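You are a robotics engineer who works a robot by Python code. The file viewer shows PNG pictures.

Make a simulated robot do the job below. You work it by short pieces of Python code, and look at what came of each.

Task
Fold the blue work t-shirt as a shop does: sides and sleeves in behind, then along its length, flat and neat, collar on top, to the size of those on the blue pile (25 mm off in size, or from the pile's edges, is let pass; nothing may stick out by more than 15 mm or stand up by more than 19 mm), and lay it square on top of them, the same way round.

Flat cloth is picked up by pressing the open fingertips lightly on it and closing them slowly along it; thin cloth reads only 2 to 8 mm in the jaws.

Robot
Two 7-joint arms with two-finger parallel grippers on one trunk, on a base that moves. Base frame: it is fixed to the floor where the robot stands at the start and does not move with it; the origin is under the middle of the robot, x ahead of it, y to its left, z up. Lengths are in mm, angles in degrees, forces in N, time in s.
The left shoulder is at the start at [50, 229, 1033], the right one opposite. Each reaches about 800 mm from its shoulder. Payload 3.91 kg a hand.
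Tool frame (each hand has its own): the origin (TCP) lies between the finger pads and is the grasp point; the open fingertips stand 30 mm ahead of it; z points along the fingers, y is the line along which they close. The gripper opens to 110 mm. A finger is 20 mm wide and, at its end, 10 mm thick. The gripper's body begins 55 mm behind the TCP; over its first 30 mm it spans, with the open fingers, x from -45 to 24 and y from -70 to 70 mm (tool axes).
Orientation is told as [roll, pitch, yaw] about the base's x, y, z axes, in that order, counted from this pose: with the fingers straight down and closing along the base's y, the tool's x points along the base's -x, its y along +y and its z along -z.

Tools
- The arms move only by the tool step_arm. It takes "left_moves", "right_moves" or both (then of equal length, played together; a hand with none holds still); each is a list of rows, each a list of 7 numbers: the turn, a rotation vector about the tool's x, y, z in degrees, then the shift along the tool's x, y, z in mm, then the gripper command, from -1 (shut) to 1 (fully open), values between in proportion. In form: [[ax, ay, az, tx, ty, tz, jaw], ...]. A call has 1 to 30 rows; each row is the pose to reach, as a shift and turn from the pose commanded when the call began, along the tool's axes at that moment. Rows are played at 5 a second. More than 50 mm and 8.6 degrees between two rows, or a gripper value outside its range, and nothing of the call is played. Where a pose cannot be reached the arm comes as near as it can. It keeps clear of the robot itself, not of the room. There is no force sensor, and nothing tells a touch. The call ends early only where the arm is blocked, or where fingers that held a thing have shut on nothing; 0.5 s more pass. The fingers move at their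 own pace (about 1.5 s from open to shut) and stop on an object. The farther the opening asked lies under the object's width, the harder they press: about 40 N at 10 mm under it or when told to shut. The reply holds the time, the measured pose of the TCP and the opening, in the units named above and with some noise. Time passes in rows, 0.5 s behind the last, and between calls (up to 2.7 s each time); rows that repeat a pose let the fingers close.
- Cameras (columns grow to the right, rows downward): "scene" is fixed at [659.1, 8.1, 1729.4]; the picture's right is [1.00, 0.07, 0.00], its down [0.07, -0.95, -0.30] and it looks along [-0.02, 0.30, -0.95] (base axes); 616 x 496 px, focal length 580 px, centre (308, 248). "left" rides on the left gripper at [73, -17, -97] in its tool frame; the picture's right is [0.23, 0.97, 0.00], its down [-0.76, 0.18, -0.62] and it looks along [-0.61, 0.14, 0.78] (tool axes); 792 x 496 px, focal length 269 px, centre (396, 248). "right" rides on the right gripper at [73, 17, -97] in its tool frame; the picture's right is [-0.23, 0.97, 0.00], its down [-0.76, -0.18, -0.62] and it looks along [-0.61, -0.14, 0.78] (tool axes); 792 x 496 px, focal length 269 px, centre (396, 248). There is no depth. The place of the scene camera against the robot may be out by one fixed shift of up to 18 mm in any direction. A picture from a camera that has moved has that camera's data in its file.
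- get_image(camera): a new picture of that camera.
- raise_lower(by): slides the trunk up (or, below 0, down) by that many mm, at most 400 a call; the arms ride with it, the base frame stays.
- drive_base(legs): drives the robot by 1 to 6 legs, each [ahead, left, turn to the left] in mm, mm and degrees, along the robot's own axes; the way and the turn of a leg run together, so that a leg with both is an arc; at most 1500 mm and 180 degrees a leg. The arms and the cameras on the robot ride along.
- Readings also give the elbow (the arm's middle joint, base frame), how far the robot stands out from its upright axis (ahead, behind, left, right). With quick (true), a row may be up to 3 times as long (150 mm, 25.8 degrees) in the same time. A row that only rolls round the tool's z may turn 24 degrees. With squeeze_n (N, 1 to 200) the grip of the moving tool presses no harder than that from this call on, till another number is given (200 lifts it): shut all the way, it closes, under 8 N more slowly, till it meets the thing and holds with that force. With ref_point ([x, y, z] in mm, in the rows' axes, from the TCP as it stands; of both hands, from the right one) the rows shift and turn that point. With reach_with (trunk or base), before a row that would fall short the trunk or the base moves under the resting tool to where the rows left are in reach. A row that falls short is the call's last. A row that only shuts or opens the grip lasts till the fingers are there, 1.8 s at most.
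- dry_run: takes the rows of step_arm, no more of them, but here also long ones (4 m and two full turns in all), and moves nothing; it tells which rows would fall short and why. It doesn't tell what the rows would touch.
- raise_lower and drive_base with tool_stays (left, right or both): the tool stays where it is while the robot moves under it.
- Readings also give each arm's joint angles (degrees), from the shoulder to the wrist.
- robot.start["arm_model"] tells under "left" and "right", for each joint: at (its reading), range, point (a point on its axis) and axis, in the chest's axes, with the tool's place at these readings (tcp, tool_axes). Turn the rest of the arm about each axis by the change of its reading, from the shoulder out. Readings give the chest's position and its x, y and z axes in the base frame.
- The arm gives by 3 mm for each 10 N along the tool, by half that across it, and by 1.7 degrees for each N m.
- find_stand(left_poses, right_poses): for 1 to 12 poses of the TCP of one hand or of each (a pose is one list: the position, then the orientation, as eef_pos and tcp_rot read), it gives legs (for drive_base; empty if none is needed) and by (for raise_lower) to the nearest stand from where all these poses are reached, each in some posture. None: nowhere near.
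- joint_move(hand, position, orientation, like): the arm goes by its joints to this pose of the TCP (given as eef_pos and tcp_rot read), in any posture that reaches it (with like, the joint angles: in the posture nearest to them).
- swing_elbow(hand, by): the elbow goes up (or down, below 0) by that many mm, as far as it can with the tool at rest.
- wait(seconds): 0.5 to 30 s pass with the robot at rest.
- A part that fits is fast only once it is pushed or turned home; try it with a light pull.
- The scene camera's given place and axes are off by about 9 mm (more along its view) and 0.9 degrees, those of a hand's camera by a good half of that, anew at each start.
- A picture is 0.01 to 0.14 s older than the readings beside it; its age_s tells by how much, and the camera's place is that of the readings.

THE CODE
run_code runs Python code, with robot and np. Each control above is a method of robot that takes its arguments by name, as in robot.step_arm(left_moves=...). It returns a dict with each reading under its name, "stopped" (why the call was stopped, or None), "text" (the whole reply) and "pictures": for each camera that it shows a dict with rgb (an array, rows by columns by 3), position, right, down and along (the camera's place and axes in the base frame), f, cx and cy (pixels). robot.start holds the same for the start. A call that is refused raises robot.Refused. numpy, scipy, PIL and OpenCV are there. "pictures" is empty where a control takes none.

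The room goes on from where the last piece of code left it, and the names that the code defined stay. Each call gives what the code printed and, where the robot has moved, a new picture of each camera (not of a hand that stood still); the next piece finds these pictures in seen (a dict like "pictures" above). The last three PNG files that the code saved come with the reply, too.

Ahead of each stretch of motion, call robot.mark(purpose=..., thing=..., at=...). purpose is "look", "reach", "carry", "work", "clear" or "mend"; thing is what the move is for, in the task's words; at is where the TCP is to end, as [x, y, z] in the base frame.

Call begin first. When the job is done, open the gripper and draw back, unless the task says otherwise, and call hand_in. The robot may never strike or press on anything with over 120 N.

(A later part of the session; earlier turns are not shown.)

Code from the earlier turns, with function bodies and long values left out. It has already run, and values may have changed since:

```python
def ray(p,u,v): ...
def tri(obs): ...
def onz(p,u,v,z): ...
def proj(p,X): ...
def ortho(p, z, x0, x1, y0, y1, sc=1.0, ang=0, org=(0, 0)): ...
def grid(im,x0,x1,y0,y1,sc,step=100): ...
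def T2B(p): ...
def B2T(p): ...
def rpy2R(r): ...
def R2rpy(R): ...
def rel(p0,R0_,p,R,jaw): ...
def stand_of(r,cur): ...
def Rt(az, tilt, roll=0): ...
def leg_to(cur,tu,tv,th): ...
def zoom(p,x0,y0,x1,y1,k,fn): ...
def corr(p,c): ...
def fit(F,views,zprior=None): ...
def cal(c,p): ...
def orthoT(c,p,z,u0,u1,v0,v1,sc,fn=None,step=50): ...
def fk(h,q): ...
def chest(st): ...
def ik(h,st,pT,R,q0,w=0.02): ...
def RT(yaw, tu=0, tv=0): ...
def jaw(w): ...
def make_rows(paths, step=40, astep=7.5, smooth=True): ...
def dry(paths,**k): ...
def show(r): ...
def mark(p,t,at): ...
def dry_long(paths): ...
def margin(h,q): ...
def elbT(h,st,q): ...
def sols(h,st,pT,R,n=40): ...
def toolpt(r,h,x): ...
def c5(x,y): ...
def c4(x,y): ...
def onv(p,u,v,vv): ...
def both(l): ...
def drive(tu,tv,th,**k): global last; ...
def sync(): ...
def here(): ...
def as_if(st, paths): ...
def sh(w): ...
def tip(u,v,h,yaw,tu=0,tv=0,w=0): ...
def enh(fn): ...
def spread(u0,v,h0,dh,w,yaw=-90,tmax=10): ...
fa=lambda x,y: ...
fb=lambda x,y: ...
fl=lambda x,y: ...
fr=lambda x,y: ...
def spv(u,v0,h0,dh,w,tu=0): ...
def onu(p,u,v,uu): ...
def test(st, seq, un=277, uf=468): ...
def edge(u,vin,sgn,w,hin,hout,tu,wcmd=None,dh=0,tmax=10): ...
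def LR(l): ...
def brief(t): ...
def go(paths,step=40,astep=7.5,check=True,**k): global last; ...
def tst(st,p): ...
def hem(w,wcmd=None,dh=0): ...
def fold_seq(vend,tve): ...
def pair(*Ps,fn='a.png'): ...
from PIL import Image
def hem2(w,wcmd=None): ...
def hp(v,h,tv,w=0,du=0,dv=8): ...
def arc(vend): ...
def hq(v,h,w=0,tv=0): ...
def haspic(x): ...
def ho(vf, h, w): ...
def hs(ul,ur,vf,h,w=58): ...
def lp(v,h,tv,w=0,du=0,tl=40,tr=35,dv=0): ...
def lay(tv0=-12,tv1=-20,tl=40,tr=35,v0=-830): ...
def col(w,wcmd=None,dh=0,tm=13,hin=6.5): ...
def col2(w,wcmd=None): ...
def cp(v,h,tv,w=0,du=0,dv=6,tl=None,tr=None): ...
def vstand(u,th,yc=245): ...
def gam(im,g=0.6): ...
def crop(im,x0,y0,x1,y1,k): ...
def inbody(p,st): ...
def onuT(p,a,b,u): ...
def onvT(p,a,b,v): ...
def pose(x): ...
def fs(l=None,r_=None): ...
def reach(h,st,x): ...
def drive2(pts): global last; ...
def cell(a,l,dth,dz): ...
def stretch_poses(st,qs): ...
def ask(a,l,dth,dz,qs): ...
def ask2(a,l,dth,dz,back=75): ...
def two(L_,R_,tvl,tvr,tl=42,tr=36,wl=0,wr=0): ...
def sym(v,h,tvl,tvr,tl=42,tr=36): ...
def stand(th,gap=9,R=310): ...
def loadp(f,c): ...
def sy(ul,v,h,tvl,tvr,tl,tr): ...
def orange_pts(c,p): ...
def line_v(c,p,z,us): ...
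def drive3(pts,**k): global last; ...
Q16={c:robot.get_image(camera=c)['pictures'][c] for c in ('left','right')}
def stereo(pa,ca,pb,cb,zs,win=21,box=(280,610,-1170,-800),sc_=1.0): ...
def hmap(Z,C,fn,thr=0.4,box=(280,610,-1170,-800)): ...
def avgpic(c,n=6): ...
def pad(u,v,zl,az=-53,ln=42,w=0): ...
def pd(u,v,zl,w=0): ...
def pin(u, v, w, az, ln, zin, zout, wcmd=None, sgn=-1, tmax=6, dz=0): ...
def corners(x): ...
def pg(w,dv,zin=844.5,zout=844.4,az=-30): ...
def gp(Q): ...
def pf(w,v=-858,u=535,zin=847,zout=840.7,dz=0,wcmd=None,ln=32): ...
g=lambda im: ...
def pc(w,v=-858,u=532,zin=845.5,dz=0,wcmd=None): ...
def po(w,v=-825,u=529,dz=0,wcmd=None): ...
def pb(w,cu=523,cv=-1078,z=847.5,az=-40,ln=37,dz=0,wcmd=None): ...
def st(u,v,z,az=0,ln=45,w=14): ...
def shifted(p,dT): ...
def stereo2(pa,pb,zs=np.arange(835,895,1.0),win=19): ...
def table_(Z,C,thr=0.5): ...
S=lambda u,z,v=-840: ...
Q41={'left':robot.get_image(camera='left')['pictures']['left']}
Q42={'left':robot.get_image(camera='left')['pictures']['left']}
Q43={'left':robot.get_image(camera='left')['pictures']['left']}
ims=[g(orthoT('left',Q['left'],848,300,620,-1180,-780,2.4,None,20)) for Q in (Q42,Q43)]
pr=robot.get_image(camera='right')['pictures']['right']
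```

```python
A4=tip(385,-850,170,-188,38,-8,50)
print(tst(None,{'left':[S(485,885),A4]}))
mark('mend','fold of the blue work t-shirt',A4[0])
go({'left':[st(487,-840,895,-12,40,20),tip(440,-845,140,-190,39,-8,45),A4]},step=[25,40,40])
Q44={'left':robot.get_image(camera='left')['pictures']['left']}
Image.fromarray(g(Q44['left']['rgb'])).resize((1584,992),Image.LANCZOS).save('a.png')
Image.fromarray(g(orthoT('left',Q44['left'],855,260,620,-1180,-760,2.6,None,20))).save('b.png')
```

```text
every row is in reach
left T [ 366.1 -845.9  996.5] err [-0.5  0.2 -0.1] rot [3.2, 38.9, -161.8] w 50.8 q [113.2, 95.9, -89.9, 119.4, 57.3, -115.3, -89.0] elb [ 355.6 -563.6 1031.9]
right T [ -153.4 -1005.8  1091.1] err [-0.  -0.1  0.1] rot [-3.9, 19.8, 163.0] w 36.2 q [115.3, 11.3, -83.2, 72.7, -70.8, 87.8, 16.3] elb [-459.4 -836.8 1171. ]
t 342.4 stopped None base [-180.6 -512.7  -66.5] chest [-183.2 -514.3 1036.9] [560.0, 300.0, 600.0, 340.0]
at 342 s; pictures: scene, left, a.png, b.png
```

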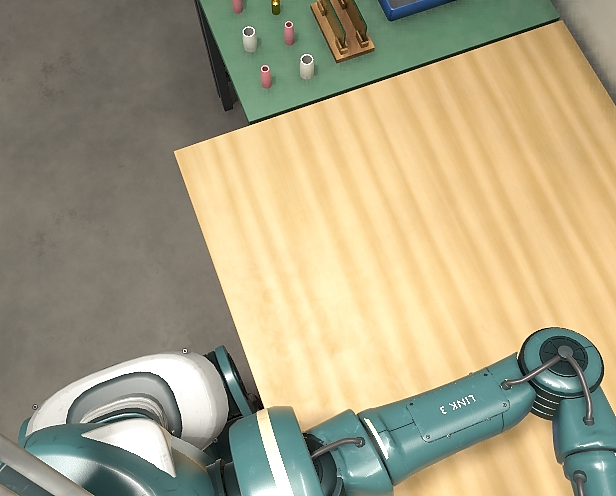

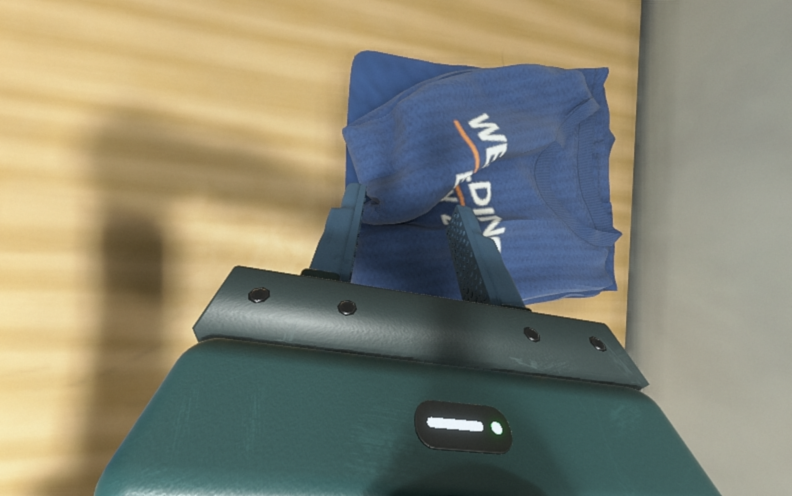

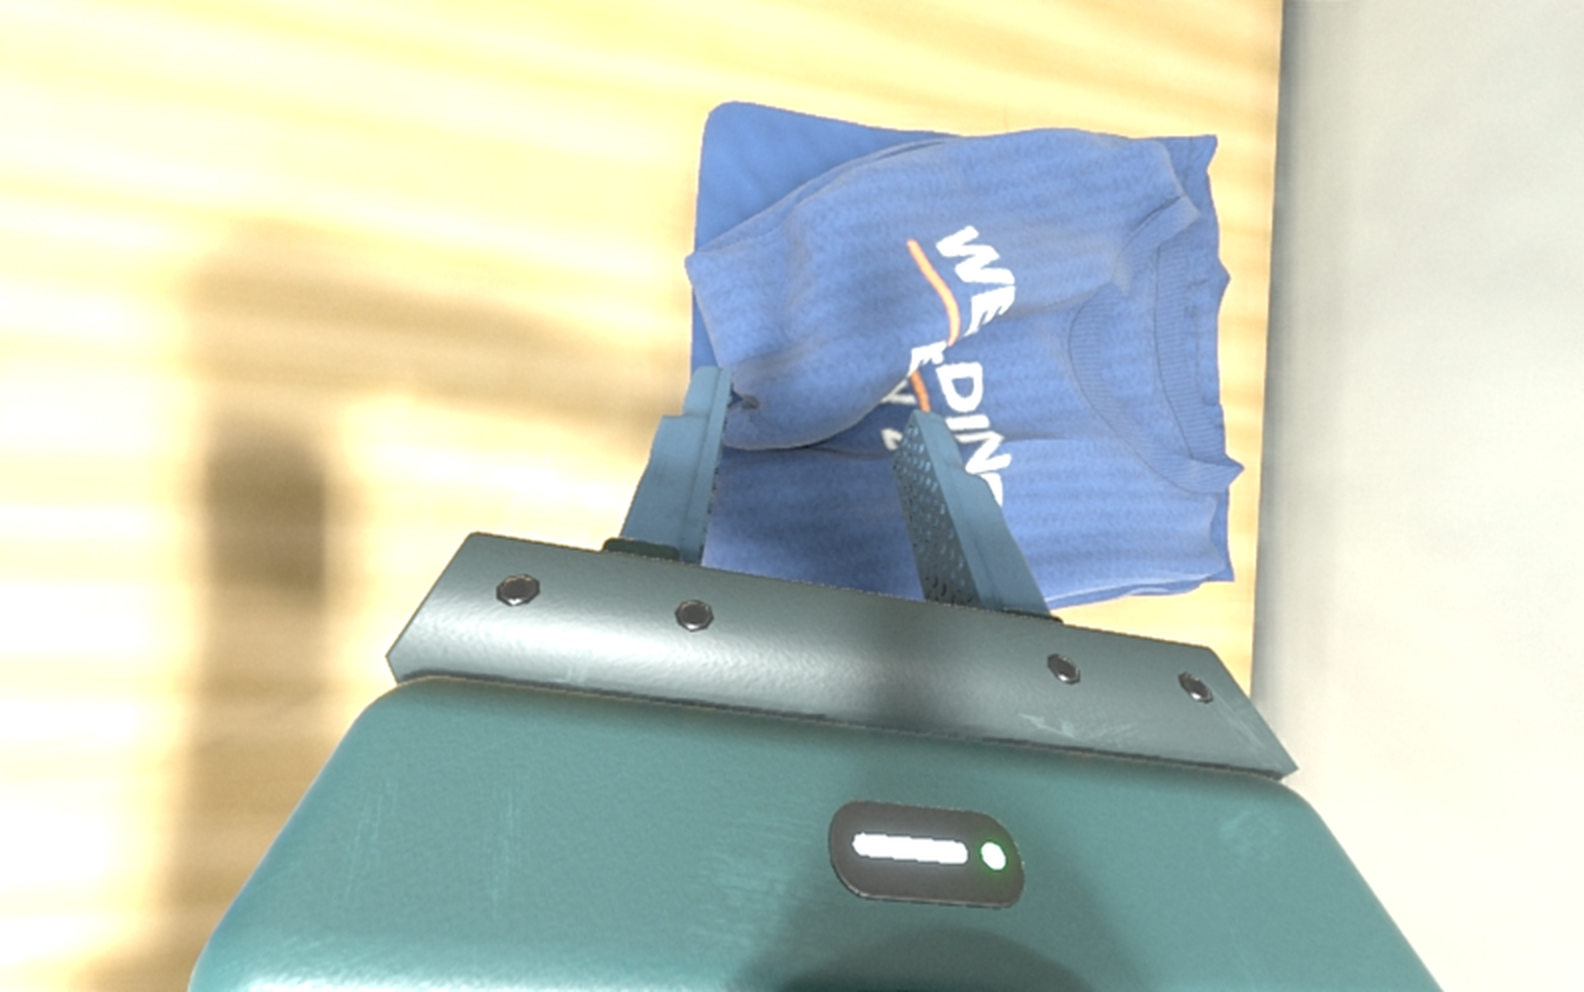

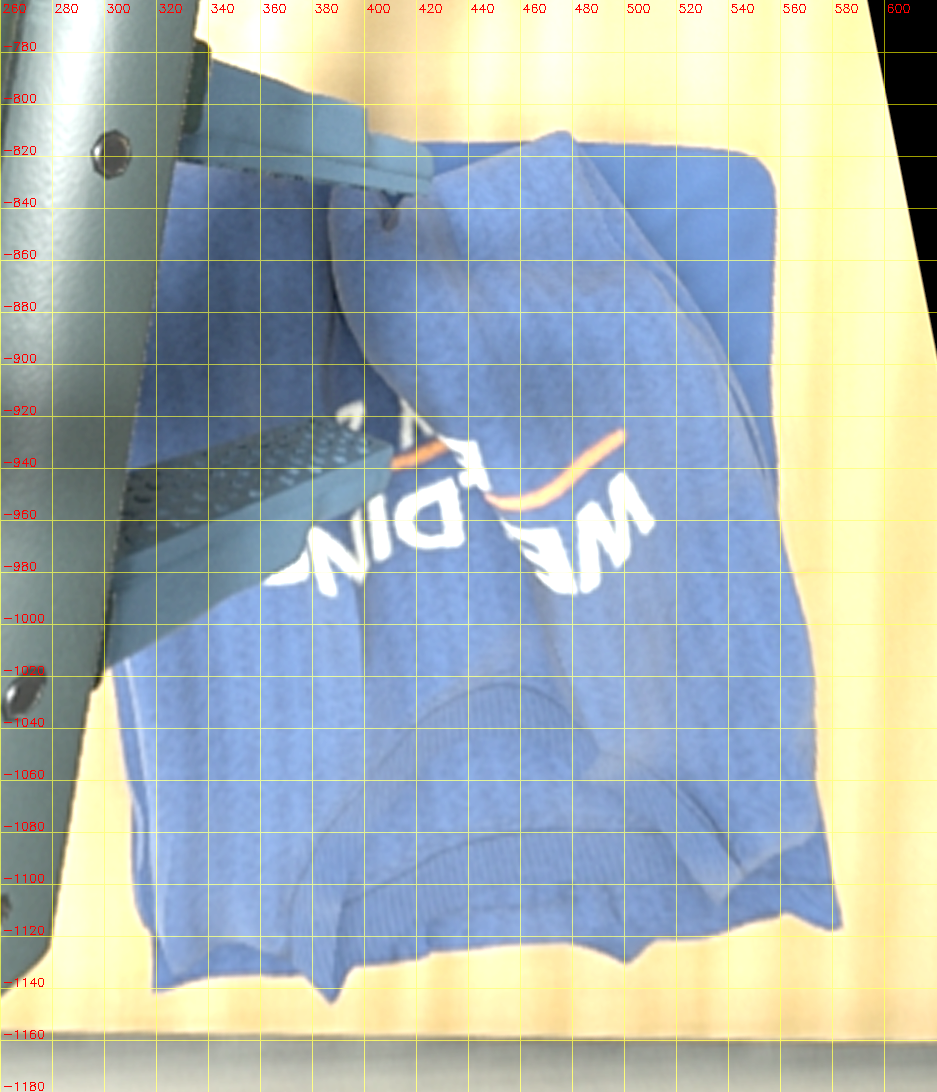

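```python
def pk(w,u=471,v=-841,az=15,ln=28,zin=844.5,dz=0,wcmd=None):
    return pin(u,v,w,az,ln,zin,zin-(w+10)*np.sin(np.radians(6)),wcmd=wcmd,sgn=1,dz=dz)
print(tst(None,{'left':[pk(42,dz=35),pk(42),pk(8,dz=15),pk(8,u=520,v=-825,az=8,dz=18),pk(8,u=558,v=-820,az=0,dz=10)]}))
go({'left':[pk(42,u=455,dz=75,az=10,ln=31),pk(42,dz=32)]},step=[45,25])
Q45={'left':robot.get_image(camera='left')['pictures']['left']}
Image.fromarray(g(Q45['left']['rgb'])).resize((1584,992),Image.LANCZOS).save('a.png')
ims=[g(orthoT('left',Q['left'],848,410,560,-920,-780,5,None,20)) for Q in (Q44,Q45)]
Image.fromarray(np.hstack(ims)).save('b.png');print(corners(pk(42)))
```

```text
every row is in reach
left T [ 460.  -818.8  904.8] err [ 0.2  0.4 -0. ] rot [6.6, 28.0, -138.4] w 41.8 q [105.8, 102.8, -96.3, 102.4, 59.4, -100.2, -79.4] elb [ 352.8 -527.  1021.1]
right T [ -153.4 -1005.8  1091. ] err [-0.  -0.1  0. ] rot [-3.9, 19.8, 163.0] w 36.2 q [115.3, 11.3, -83.2, 72.7, -70.9, 87.8, 16.3] elb [-459.4 -836.8 1171. ]
t 344.0 stopped None base [-180.6 -512.7  -66.5] chest [-183.2 -514.3 1036.9] [560.0, 300.0, 680.0, 340.0]
[[471.0, -841.0, 844.0], [461.0, -801.0, 840.0], [412.0, -900.0, 907.0], [379.0, -764.0, 893.0]]
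at 344 s; pictures: scene, left, a.png, b.png
```

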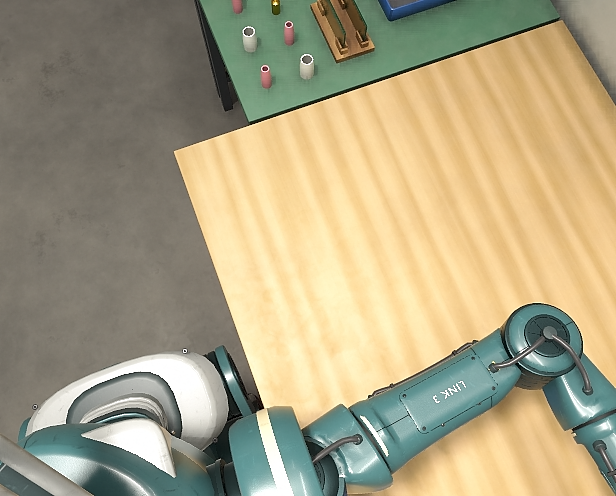

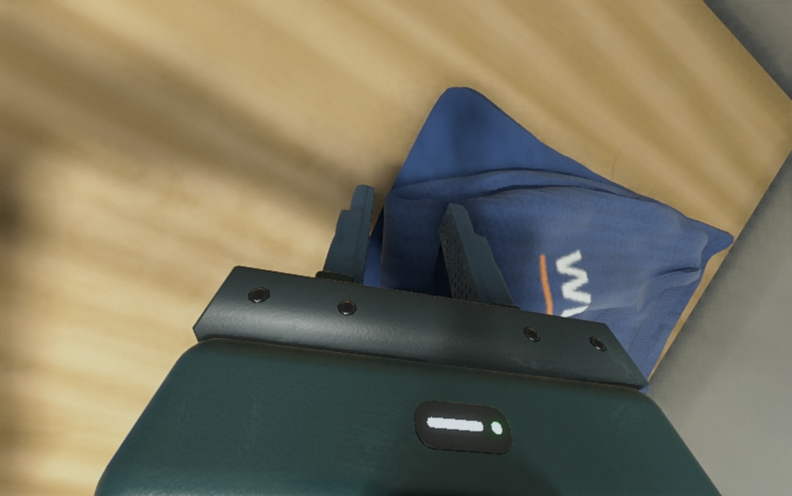

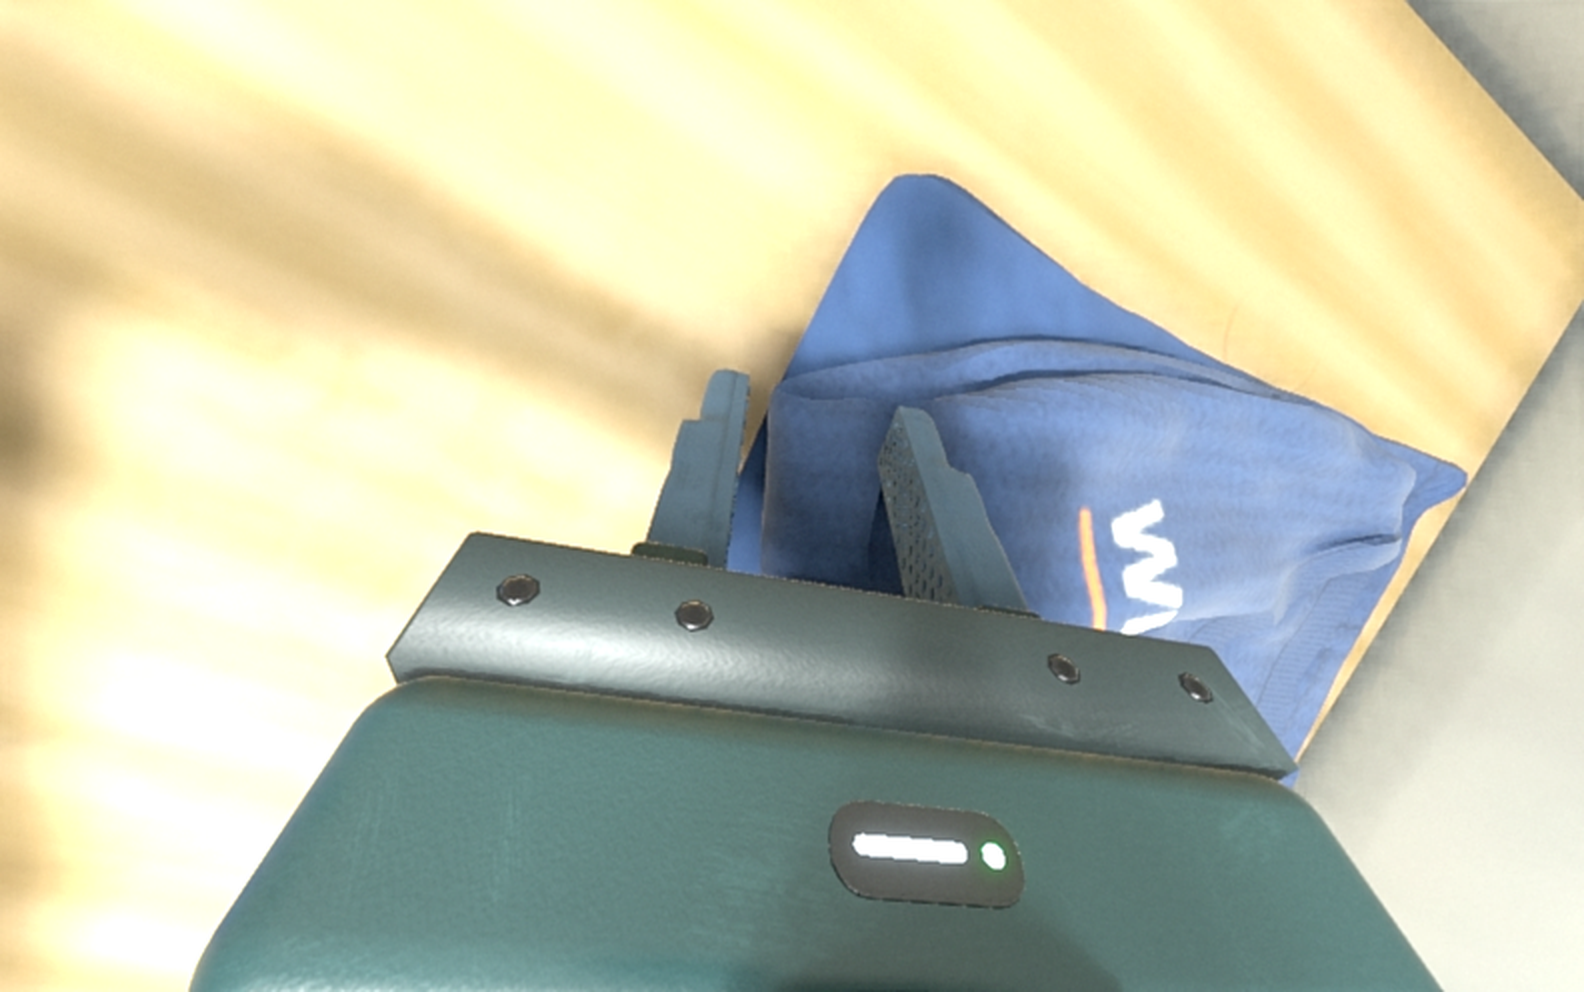

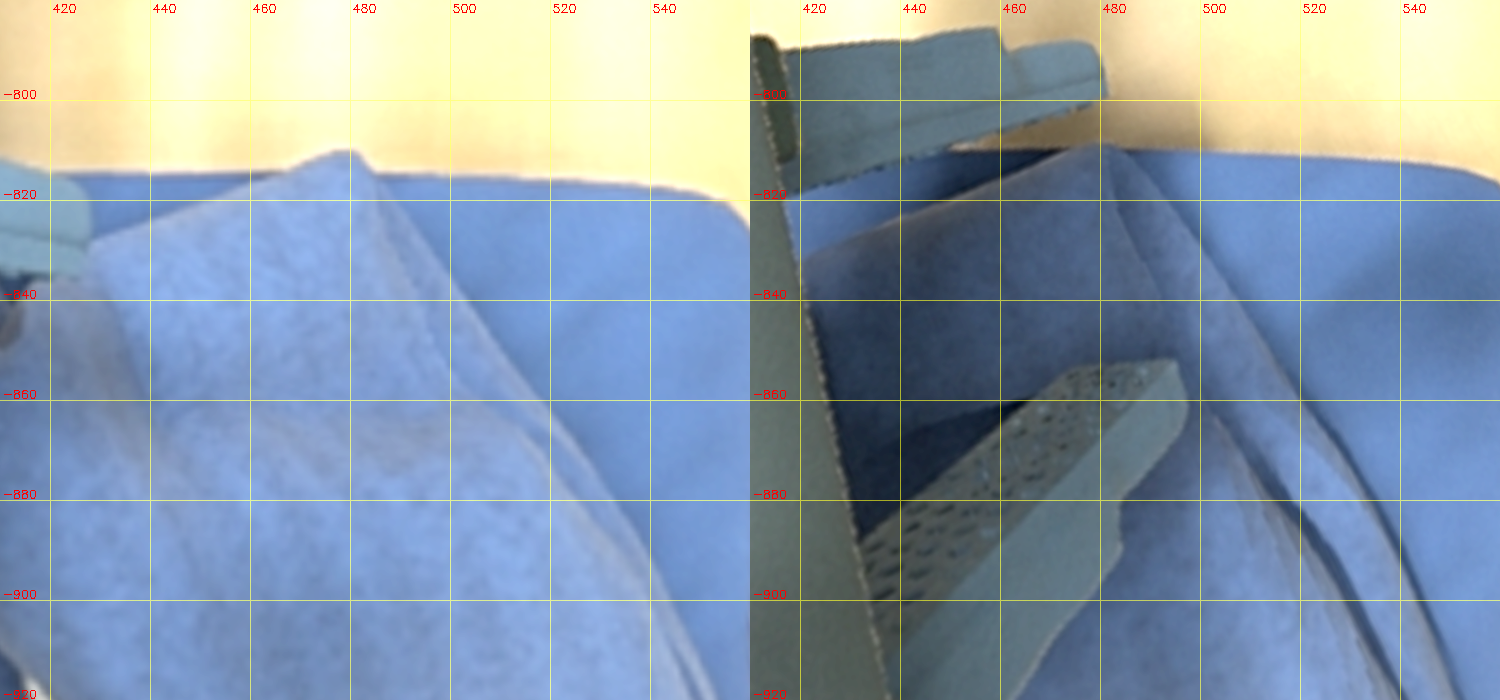

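```python
k=dict(u=470,v=-839)
go({'left':[pk(40,dz=10,**k),pk(40,zin=843.5,**k)]+[pk(w,zin=z,**k) for w,z in ((34,843),(28,842.5),(21,842.5),(14,843))]+[pk(9,zin=843.5,wcmd=4,**k),pk(8,zin=844,wcmd=0,**k),pk(8,zin=844.5,wcmd=0,**k),pk(8,zin=844.5,dz=1,wcmd=0,**k),pk(8,dz=14,wcmd=0,u=474,v=-837)]},step=[24,6]+[20]*8+[7],squeeze_n=20)
Q46={'left':robot.get_image(camera='left')['pictures']['left']}
Image.fromarray(g(Q46['left']['rgb'])).resize((1584,992),Image.LANCZOS).save('a.png')
```

```text
left T [ 467.8 -831.6  888.7] err [ 0.6 -0.   0.1] rot [6.3, 27.8, -138.4] w 4.8 q [103.0, 100.5, -97.4, 98.7, 59.9, -96.3, -78.7] elb [ 353.9 -538.6 1025.9]
right T [ -153.4 -1005.8  1091.1] err [-0.  -0.1  0.1] rot [-3.9, 19.8, 163.0] w 36.2 q [115.3, 11.3, -83.2, 72.7, -70.8, 87.8, 16.3] elb [-459.4 -836.8 1171. ]
t 347.6 stopped None base [-180.6 -512.7  -66.5] chest [-183.2 -514.3 1036.9] [560.0, 300.0, 680.0, 340.0]
at 348 s; pictures: scene, left, a.png
```

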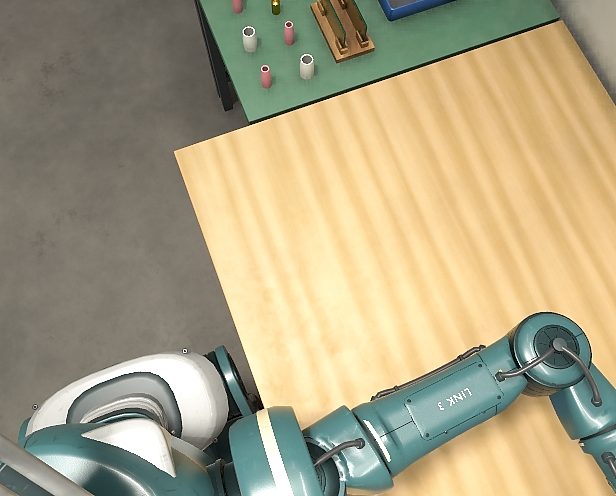

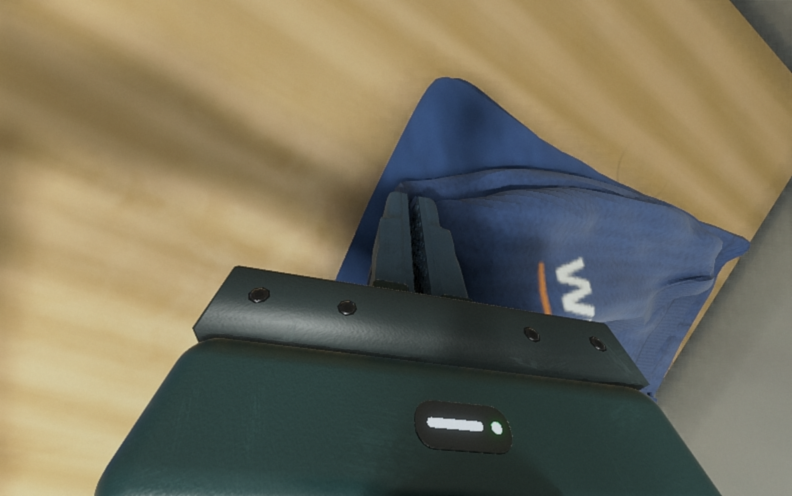

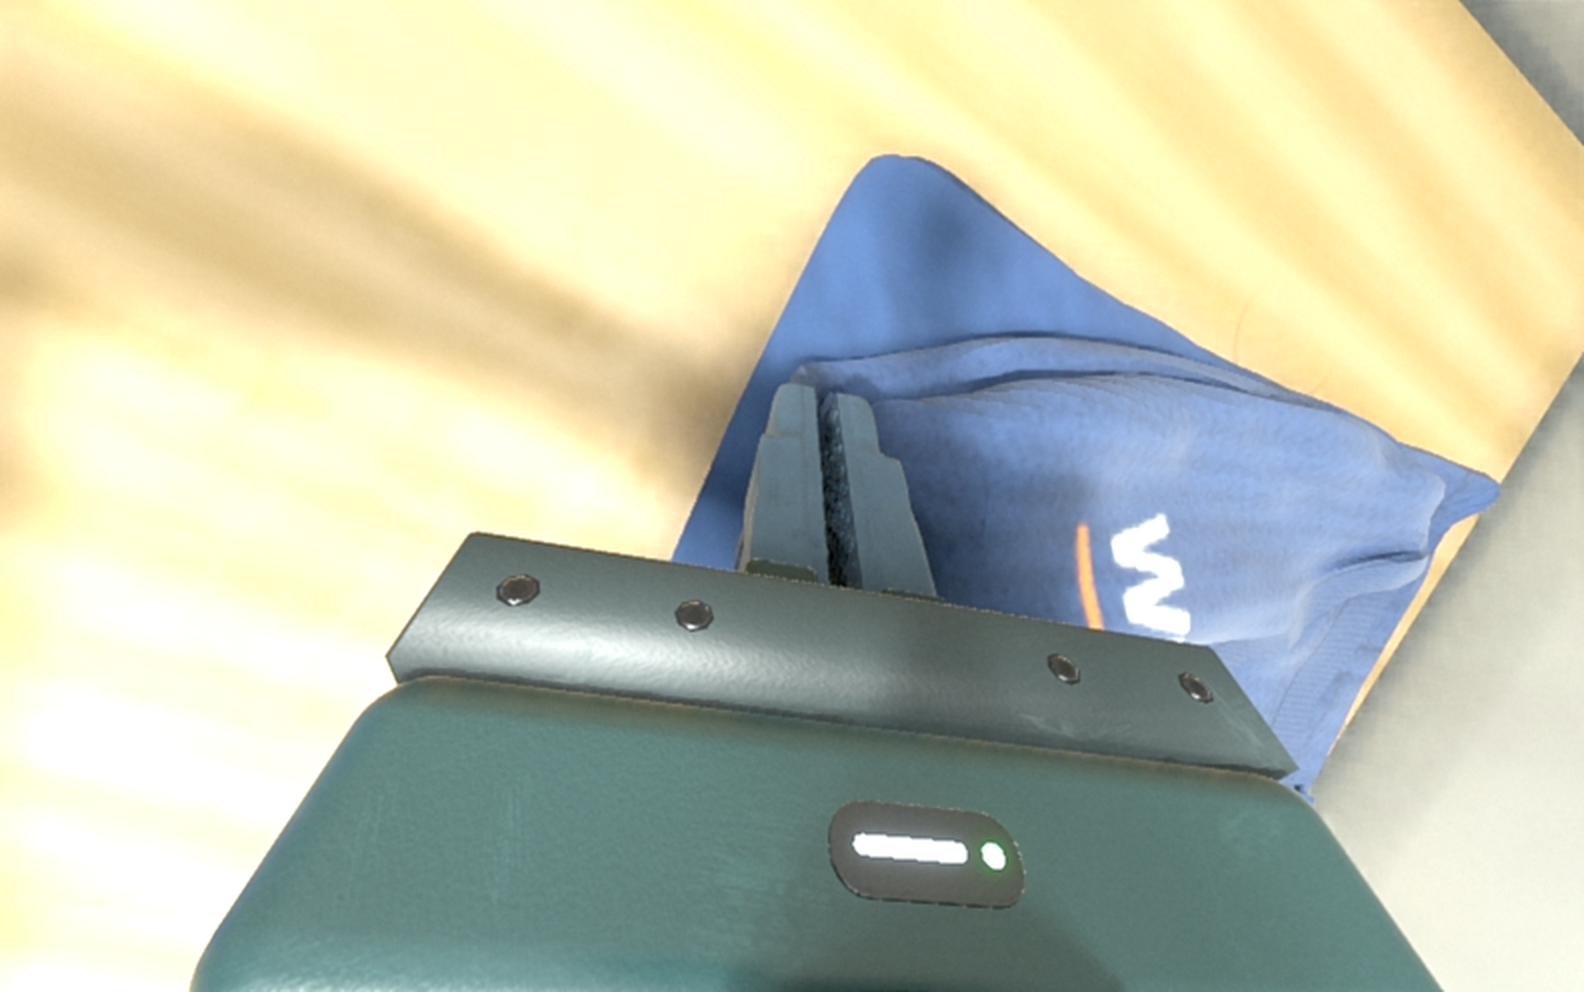

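```python
mark('mend','fold of the blue work t-shirt',pk(8,u=553,v=-820,az=0,dz=8)[0])
go({'left':[pk(8,u=510,v=-826,az=8,dz=20,wcmd=0),pk(8,u=540,v=-821,az=2,dz=17,wcmd=0)]},step=11)
Q47={'left':robot.get_image(camera='left')['pictures']['left']}
Image.fromarray(g(Q47['left']['rgb'])).resize((1584,992),Image.LANCZOS).save('a.png')
ims=[g(orthoT('left',Q['left'],855,380,620,-1180,-780,2.4,None,20)) for Q in (Q46,Q47,Q41)]
Image.fromarray(np.hstack(ims)).save('b.png')
pr=robot.get_image(camera='right')['pictures']['right'];Image.fromarray(g(pr['rgb'][:200,:300])).resize((900,600)).save('c.png')
```

```text
left T [ 535.  -814.3  891.2] err [ 0.5 -0.1 -0.4] rot [6.5, 27.8, -151.5] w 4.8 q [104.8, 104.9, -96.4, 89.2, 60.4, -85.5, -103.7] elb [ 350.3 -515.9 1017.9]
right T [ -153.3 -1005.8  1091. ] err [ 0.  -0.1  0. ] rot [-3.9, 19.8, 163.0] w 36.2 q [115.4, 11.2, -83.2, 72.6, -70.8, 87.9, 16.2] elb [-459.3 -836.9 1169.9]
t 349.4 stopped None base [-180.6 -512.7  -66.5] chest [-183.2 -514.3 1036. ] [560.0, 300.0, 760.0, 330.0]
at 352 s; pictures: scene, left, a.png, b.png, c.png
```

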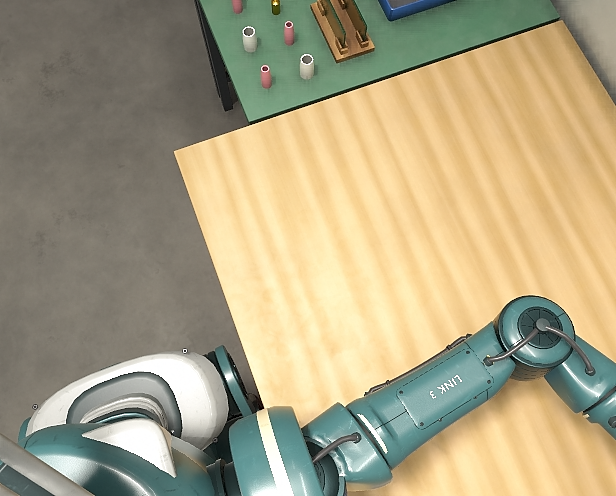

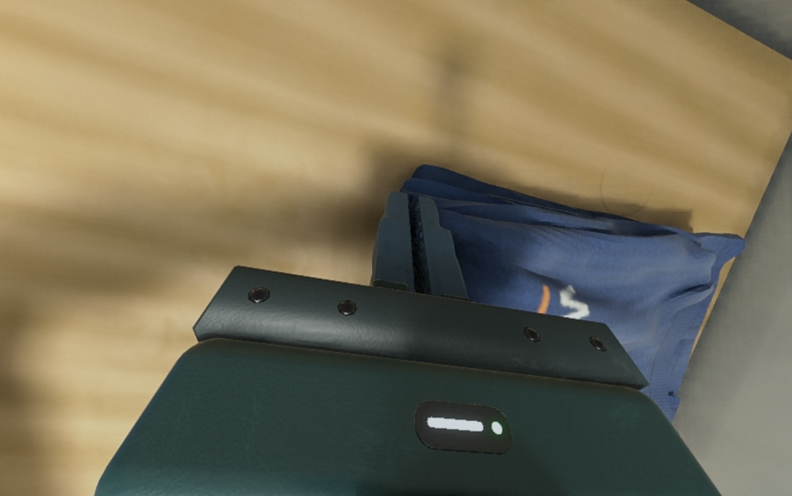

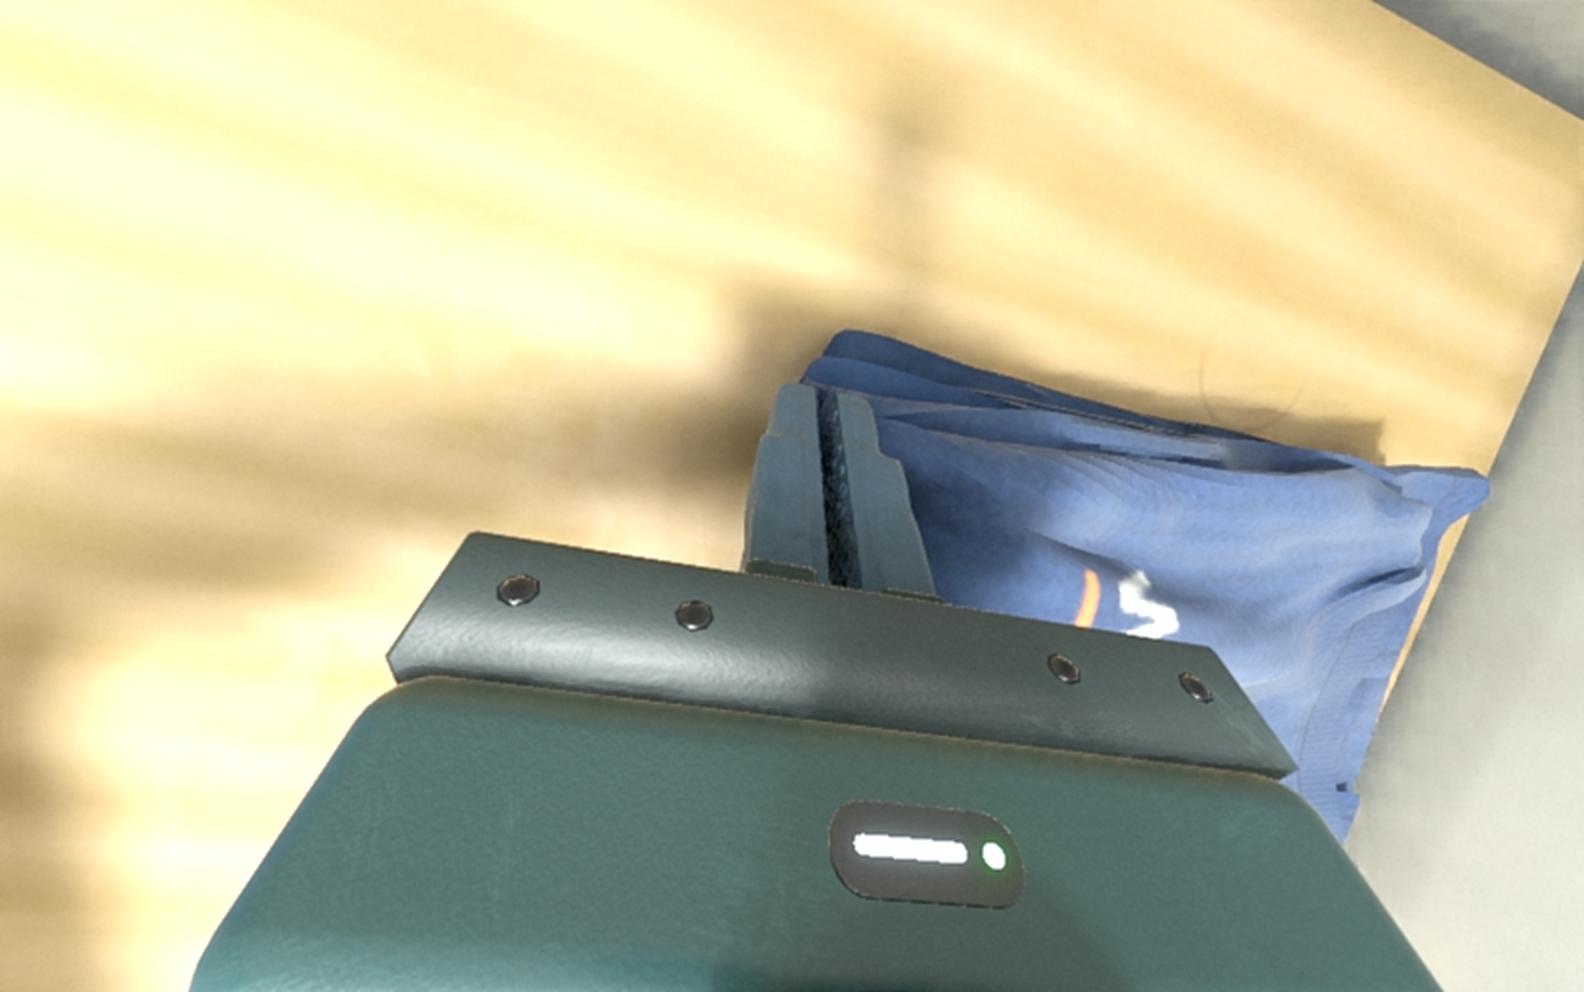

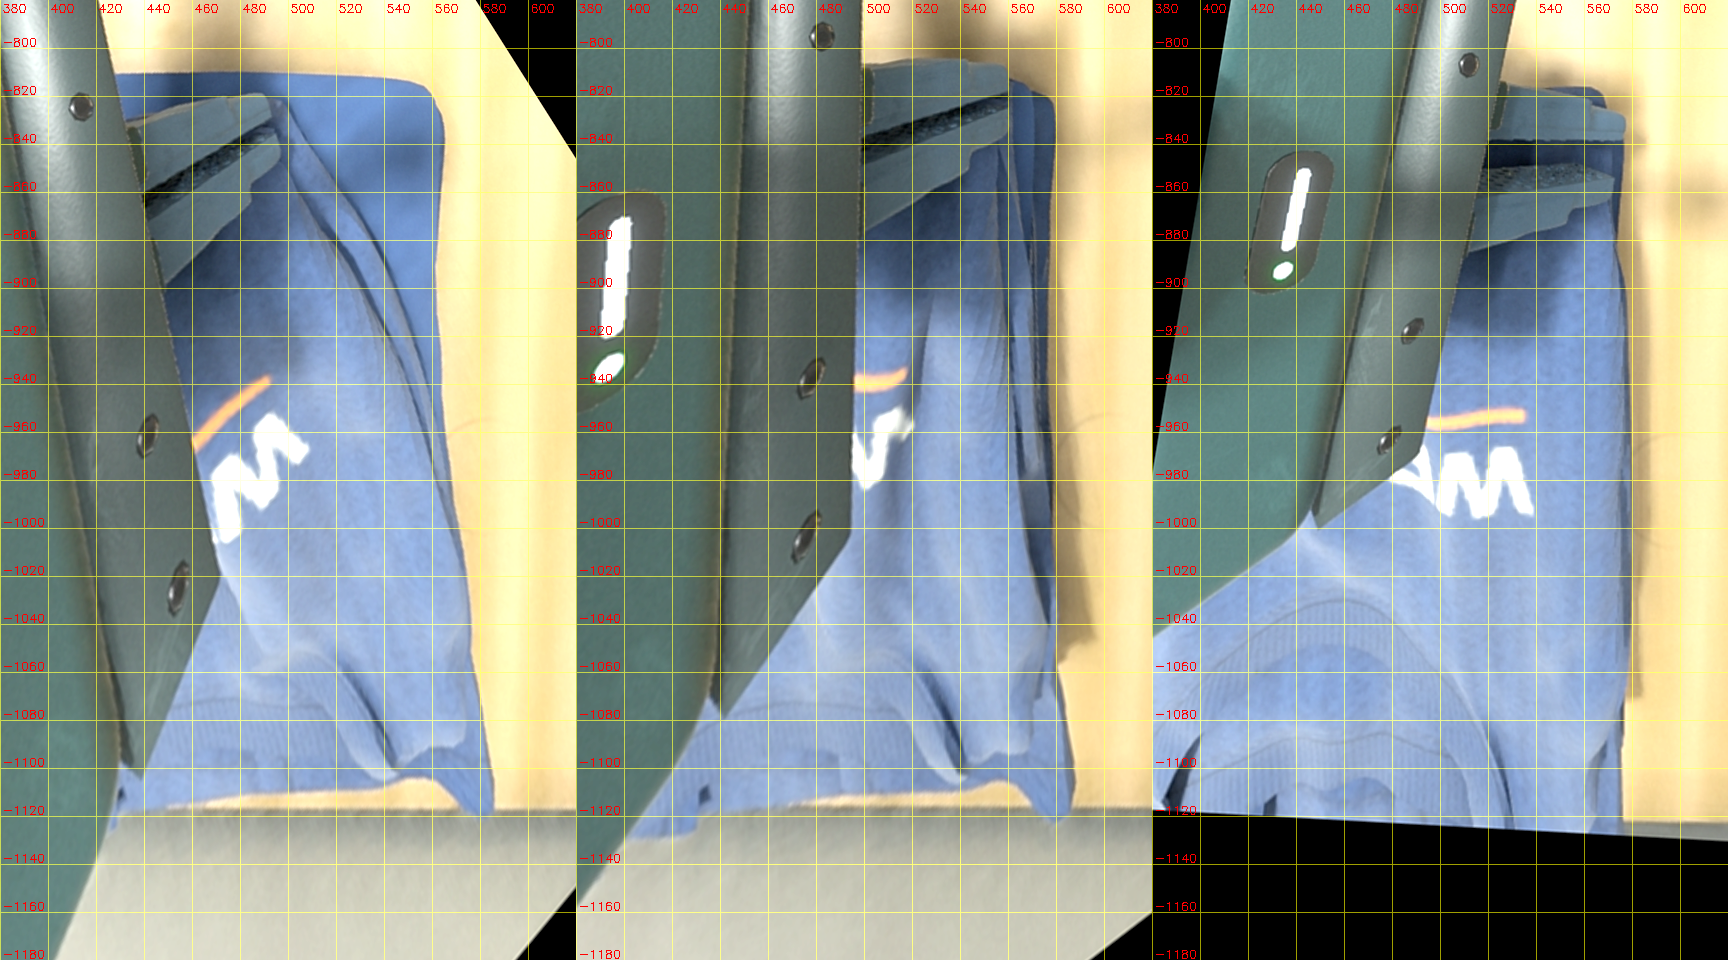

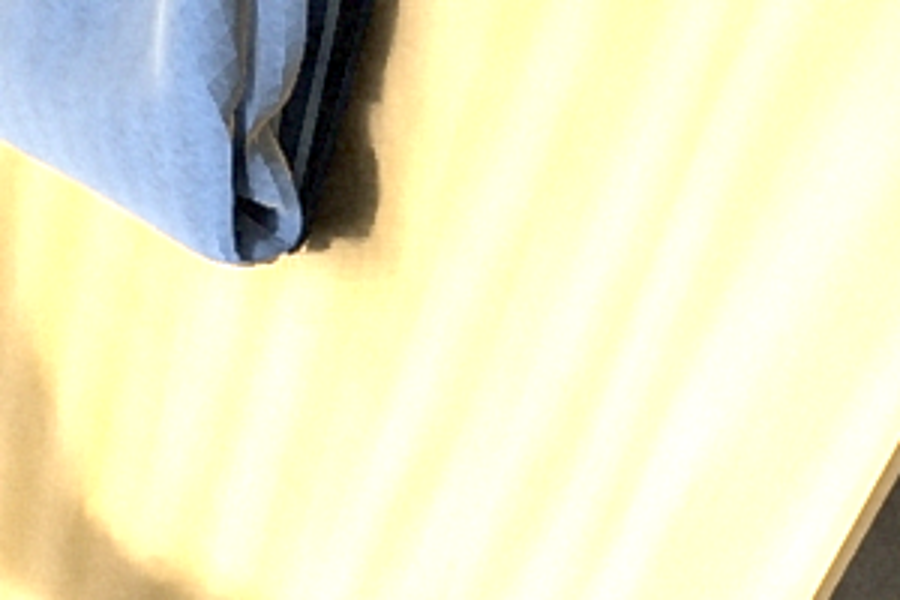

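```python
go({'left':[pk(8,u=562,v=-822,az=0,dz=13,wcmd=0)]},step=7)
Q48={'left':robot.get_image(camera='left')['pictures']['left']}
Image.fromarray(g(Q48['left']['rgb'])).resize((1584,992),Image.LANCZOS).save('a.png')
ims=[g(orthoT('left',Q['left'],855,380,620,-1180,-780,2.4,None,20)) for Q in (Q47,Q48,Q41)]
Image.fromarray(np.hstack(ims)).save('b.png')
pr2=robot.get_image(camera='right')['pictures']['right']
Image.fromarray(np.hstack([g(orthoT('right',p_,850,240,400,-960,-760,3,None,20)) for p_ in (Q16['right'],pr,pr2)])).save('c.png')
```

```text
left T [ 557.3 -815.5  887.7] err [ 0.5 -0.5  0.1] rot [6.6, 27.9, -153.4] w 4.8 q [104.1, 103.9, -96.5, 83.7, 61.5, -81.7, -108.9] elb [ 351.3 -521.  1020. ]
right T [ -153.4 -1005.9  1090.9] err [ 0.  -0.2 -0.1] rot [-3.9, 19.8, 163.0] w 36.2 q [115.4, 11.2, -83.2, 72.6, -70.8, 87.8, 16.2] elb [-459.3 -836.9 1169.9]
t 356.5 stopped None base [-180.6 -512.7  -66.5] chest [-183.2 -514.3 1036. ] [560.0, 300.0, 780.0, 340.0]
at 359 s; pictures: scene, left, a.png, b.png, c.png
```

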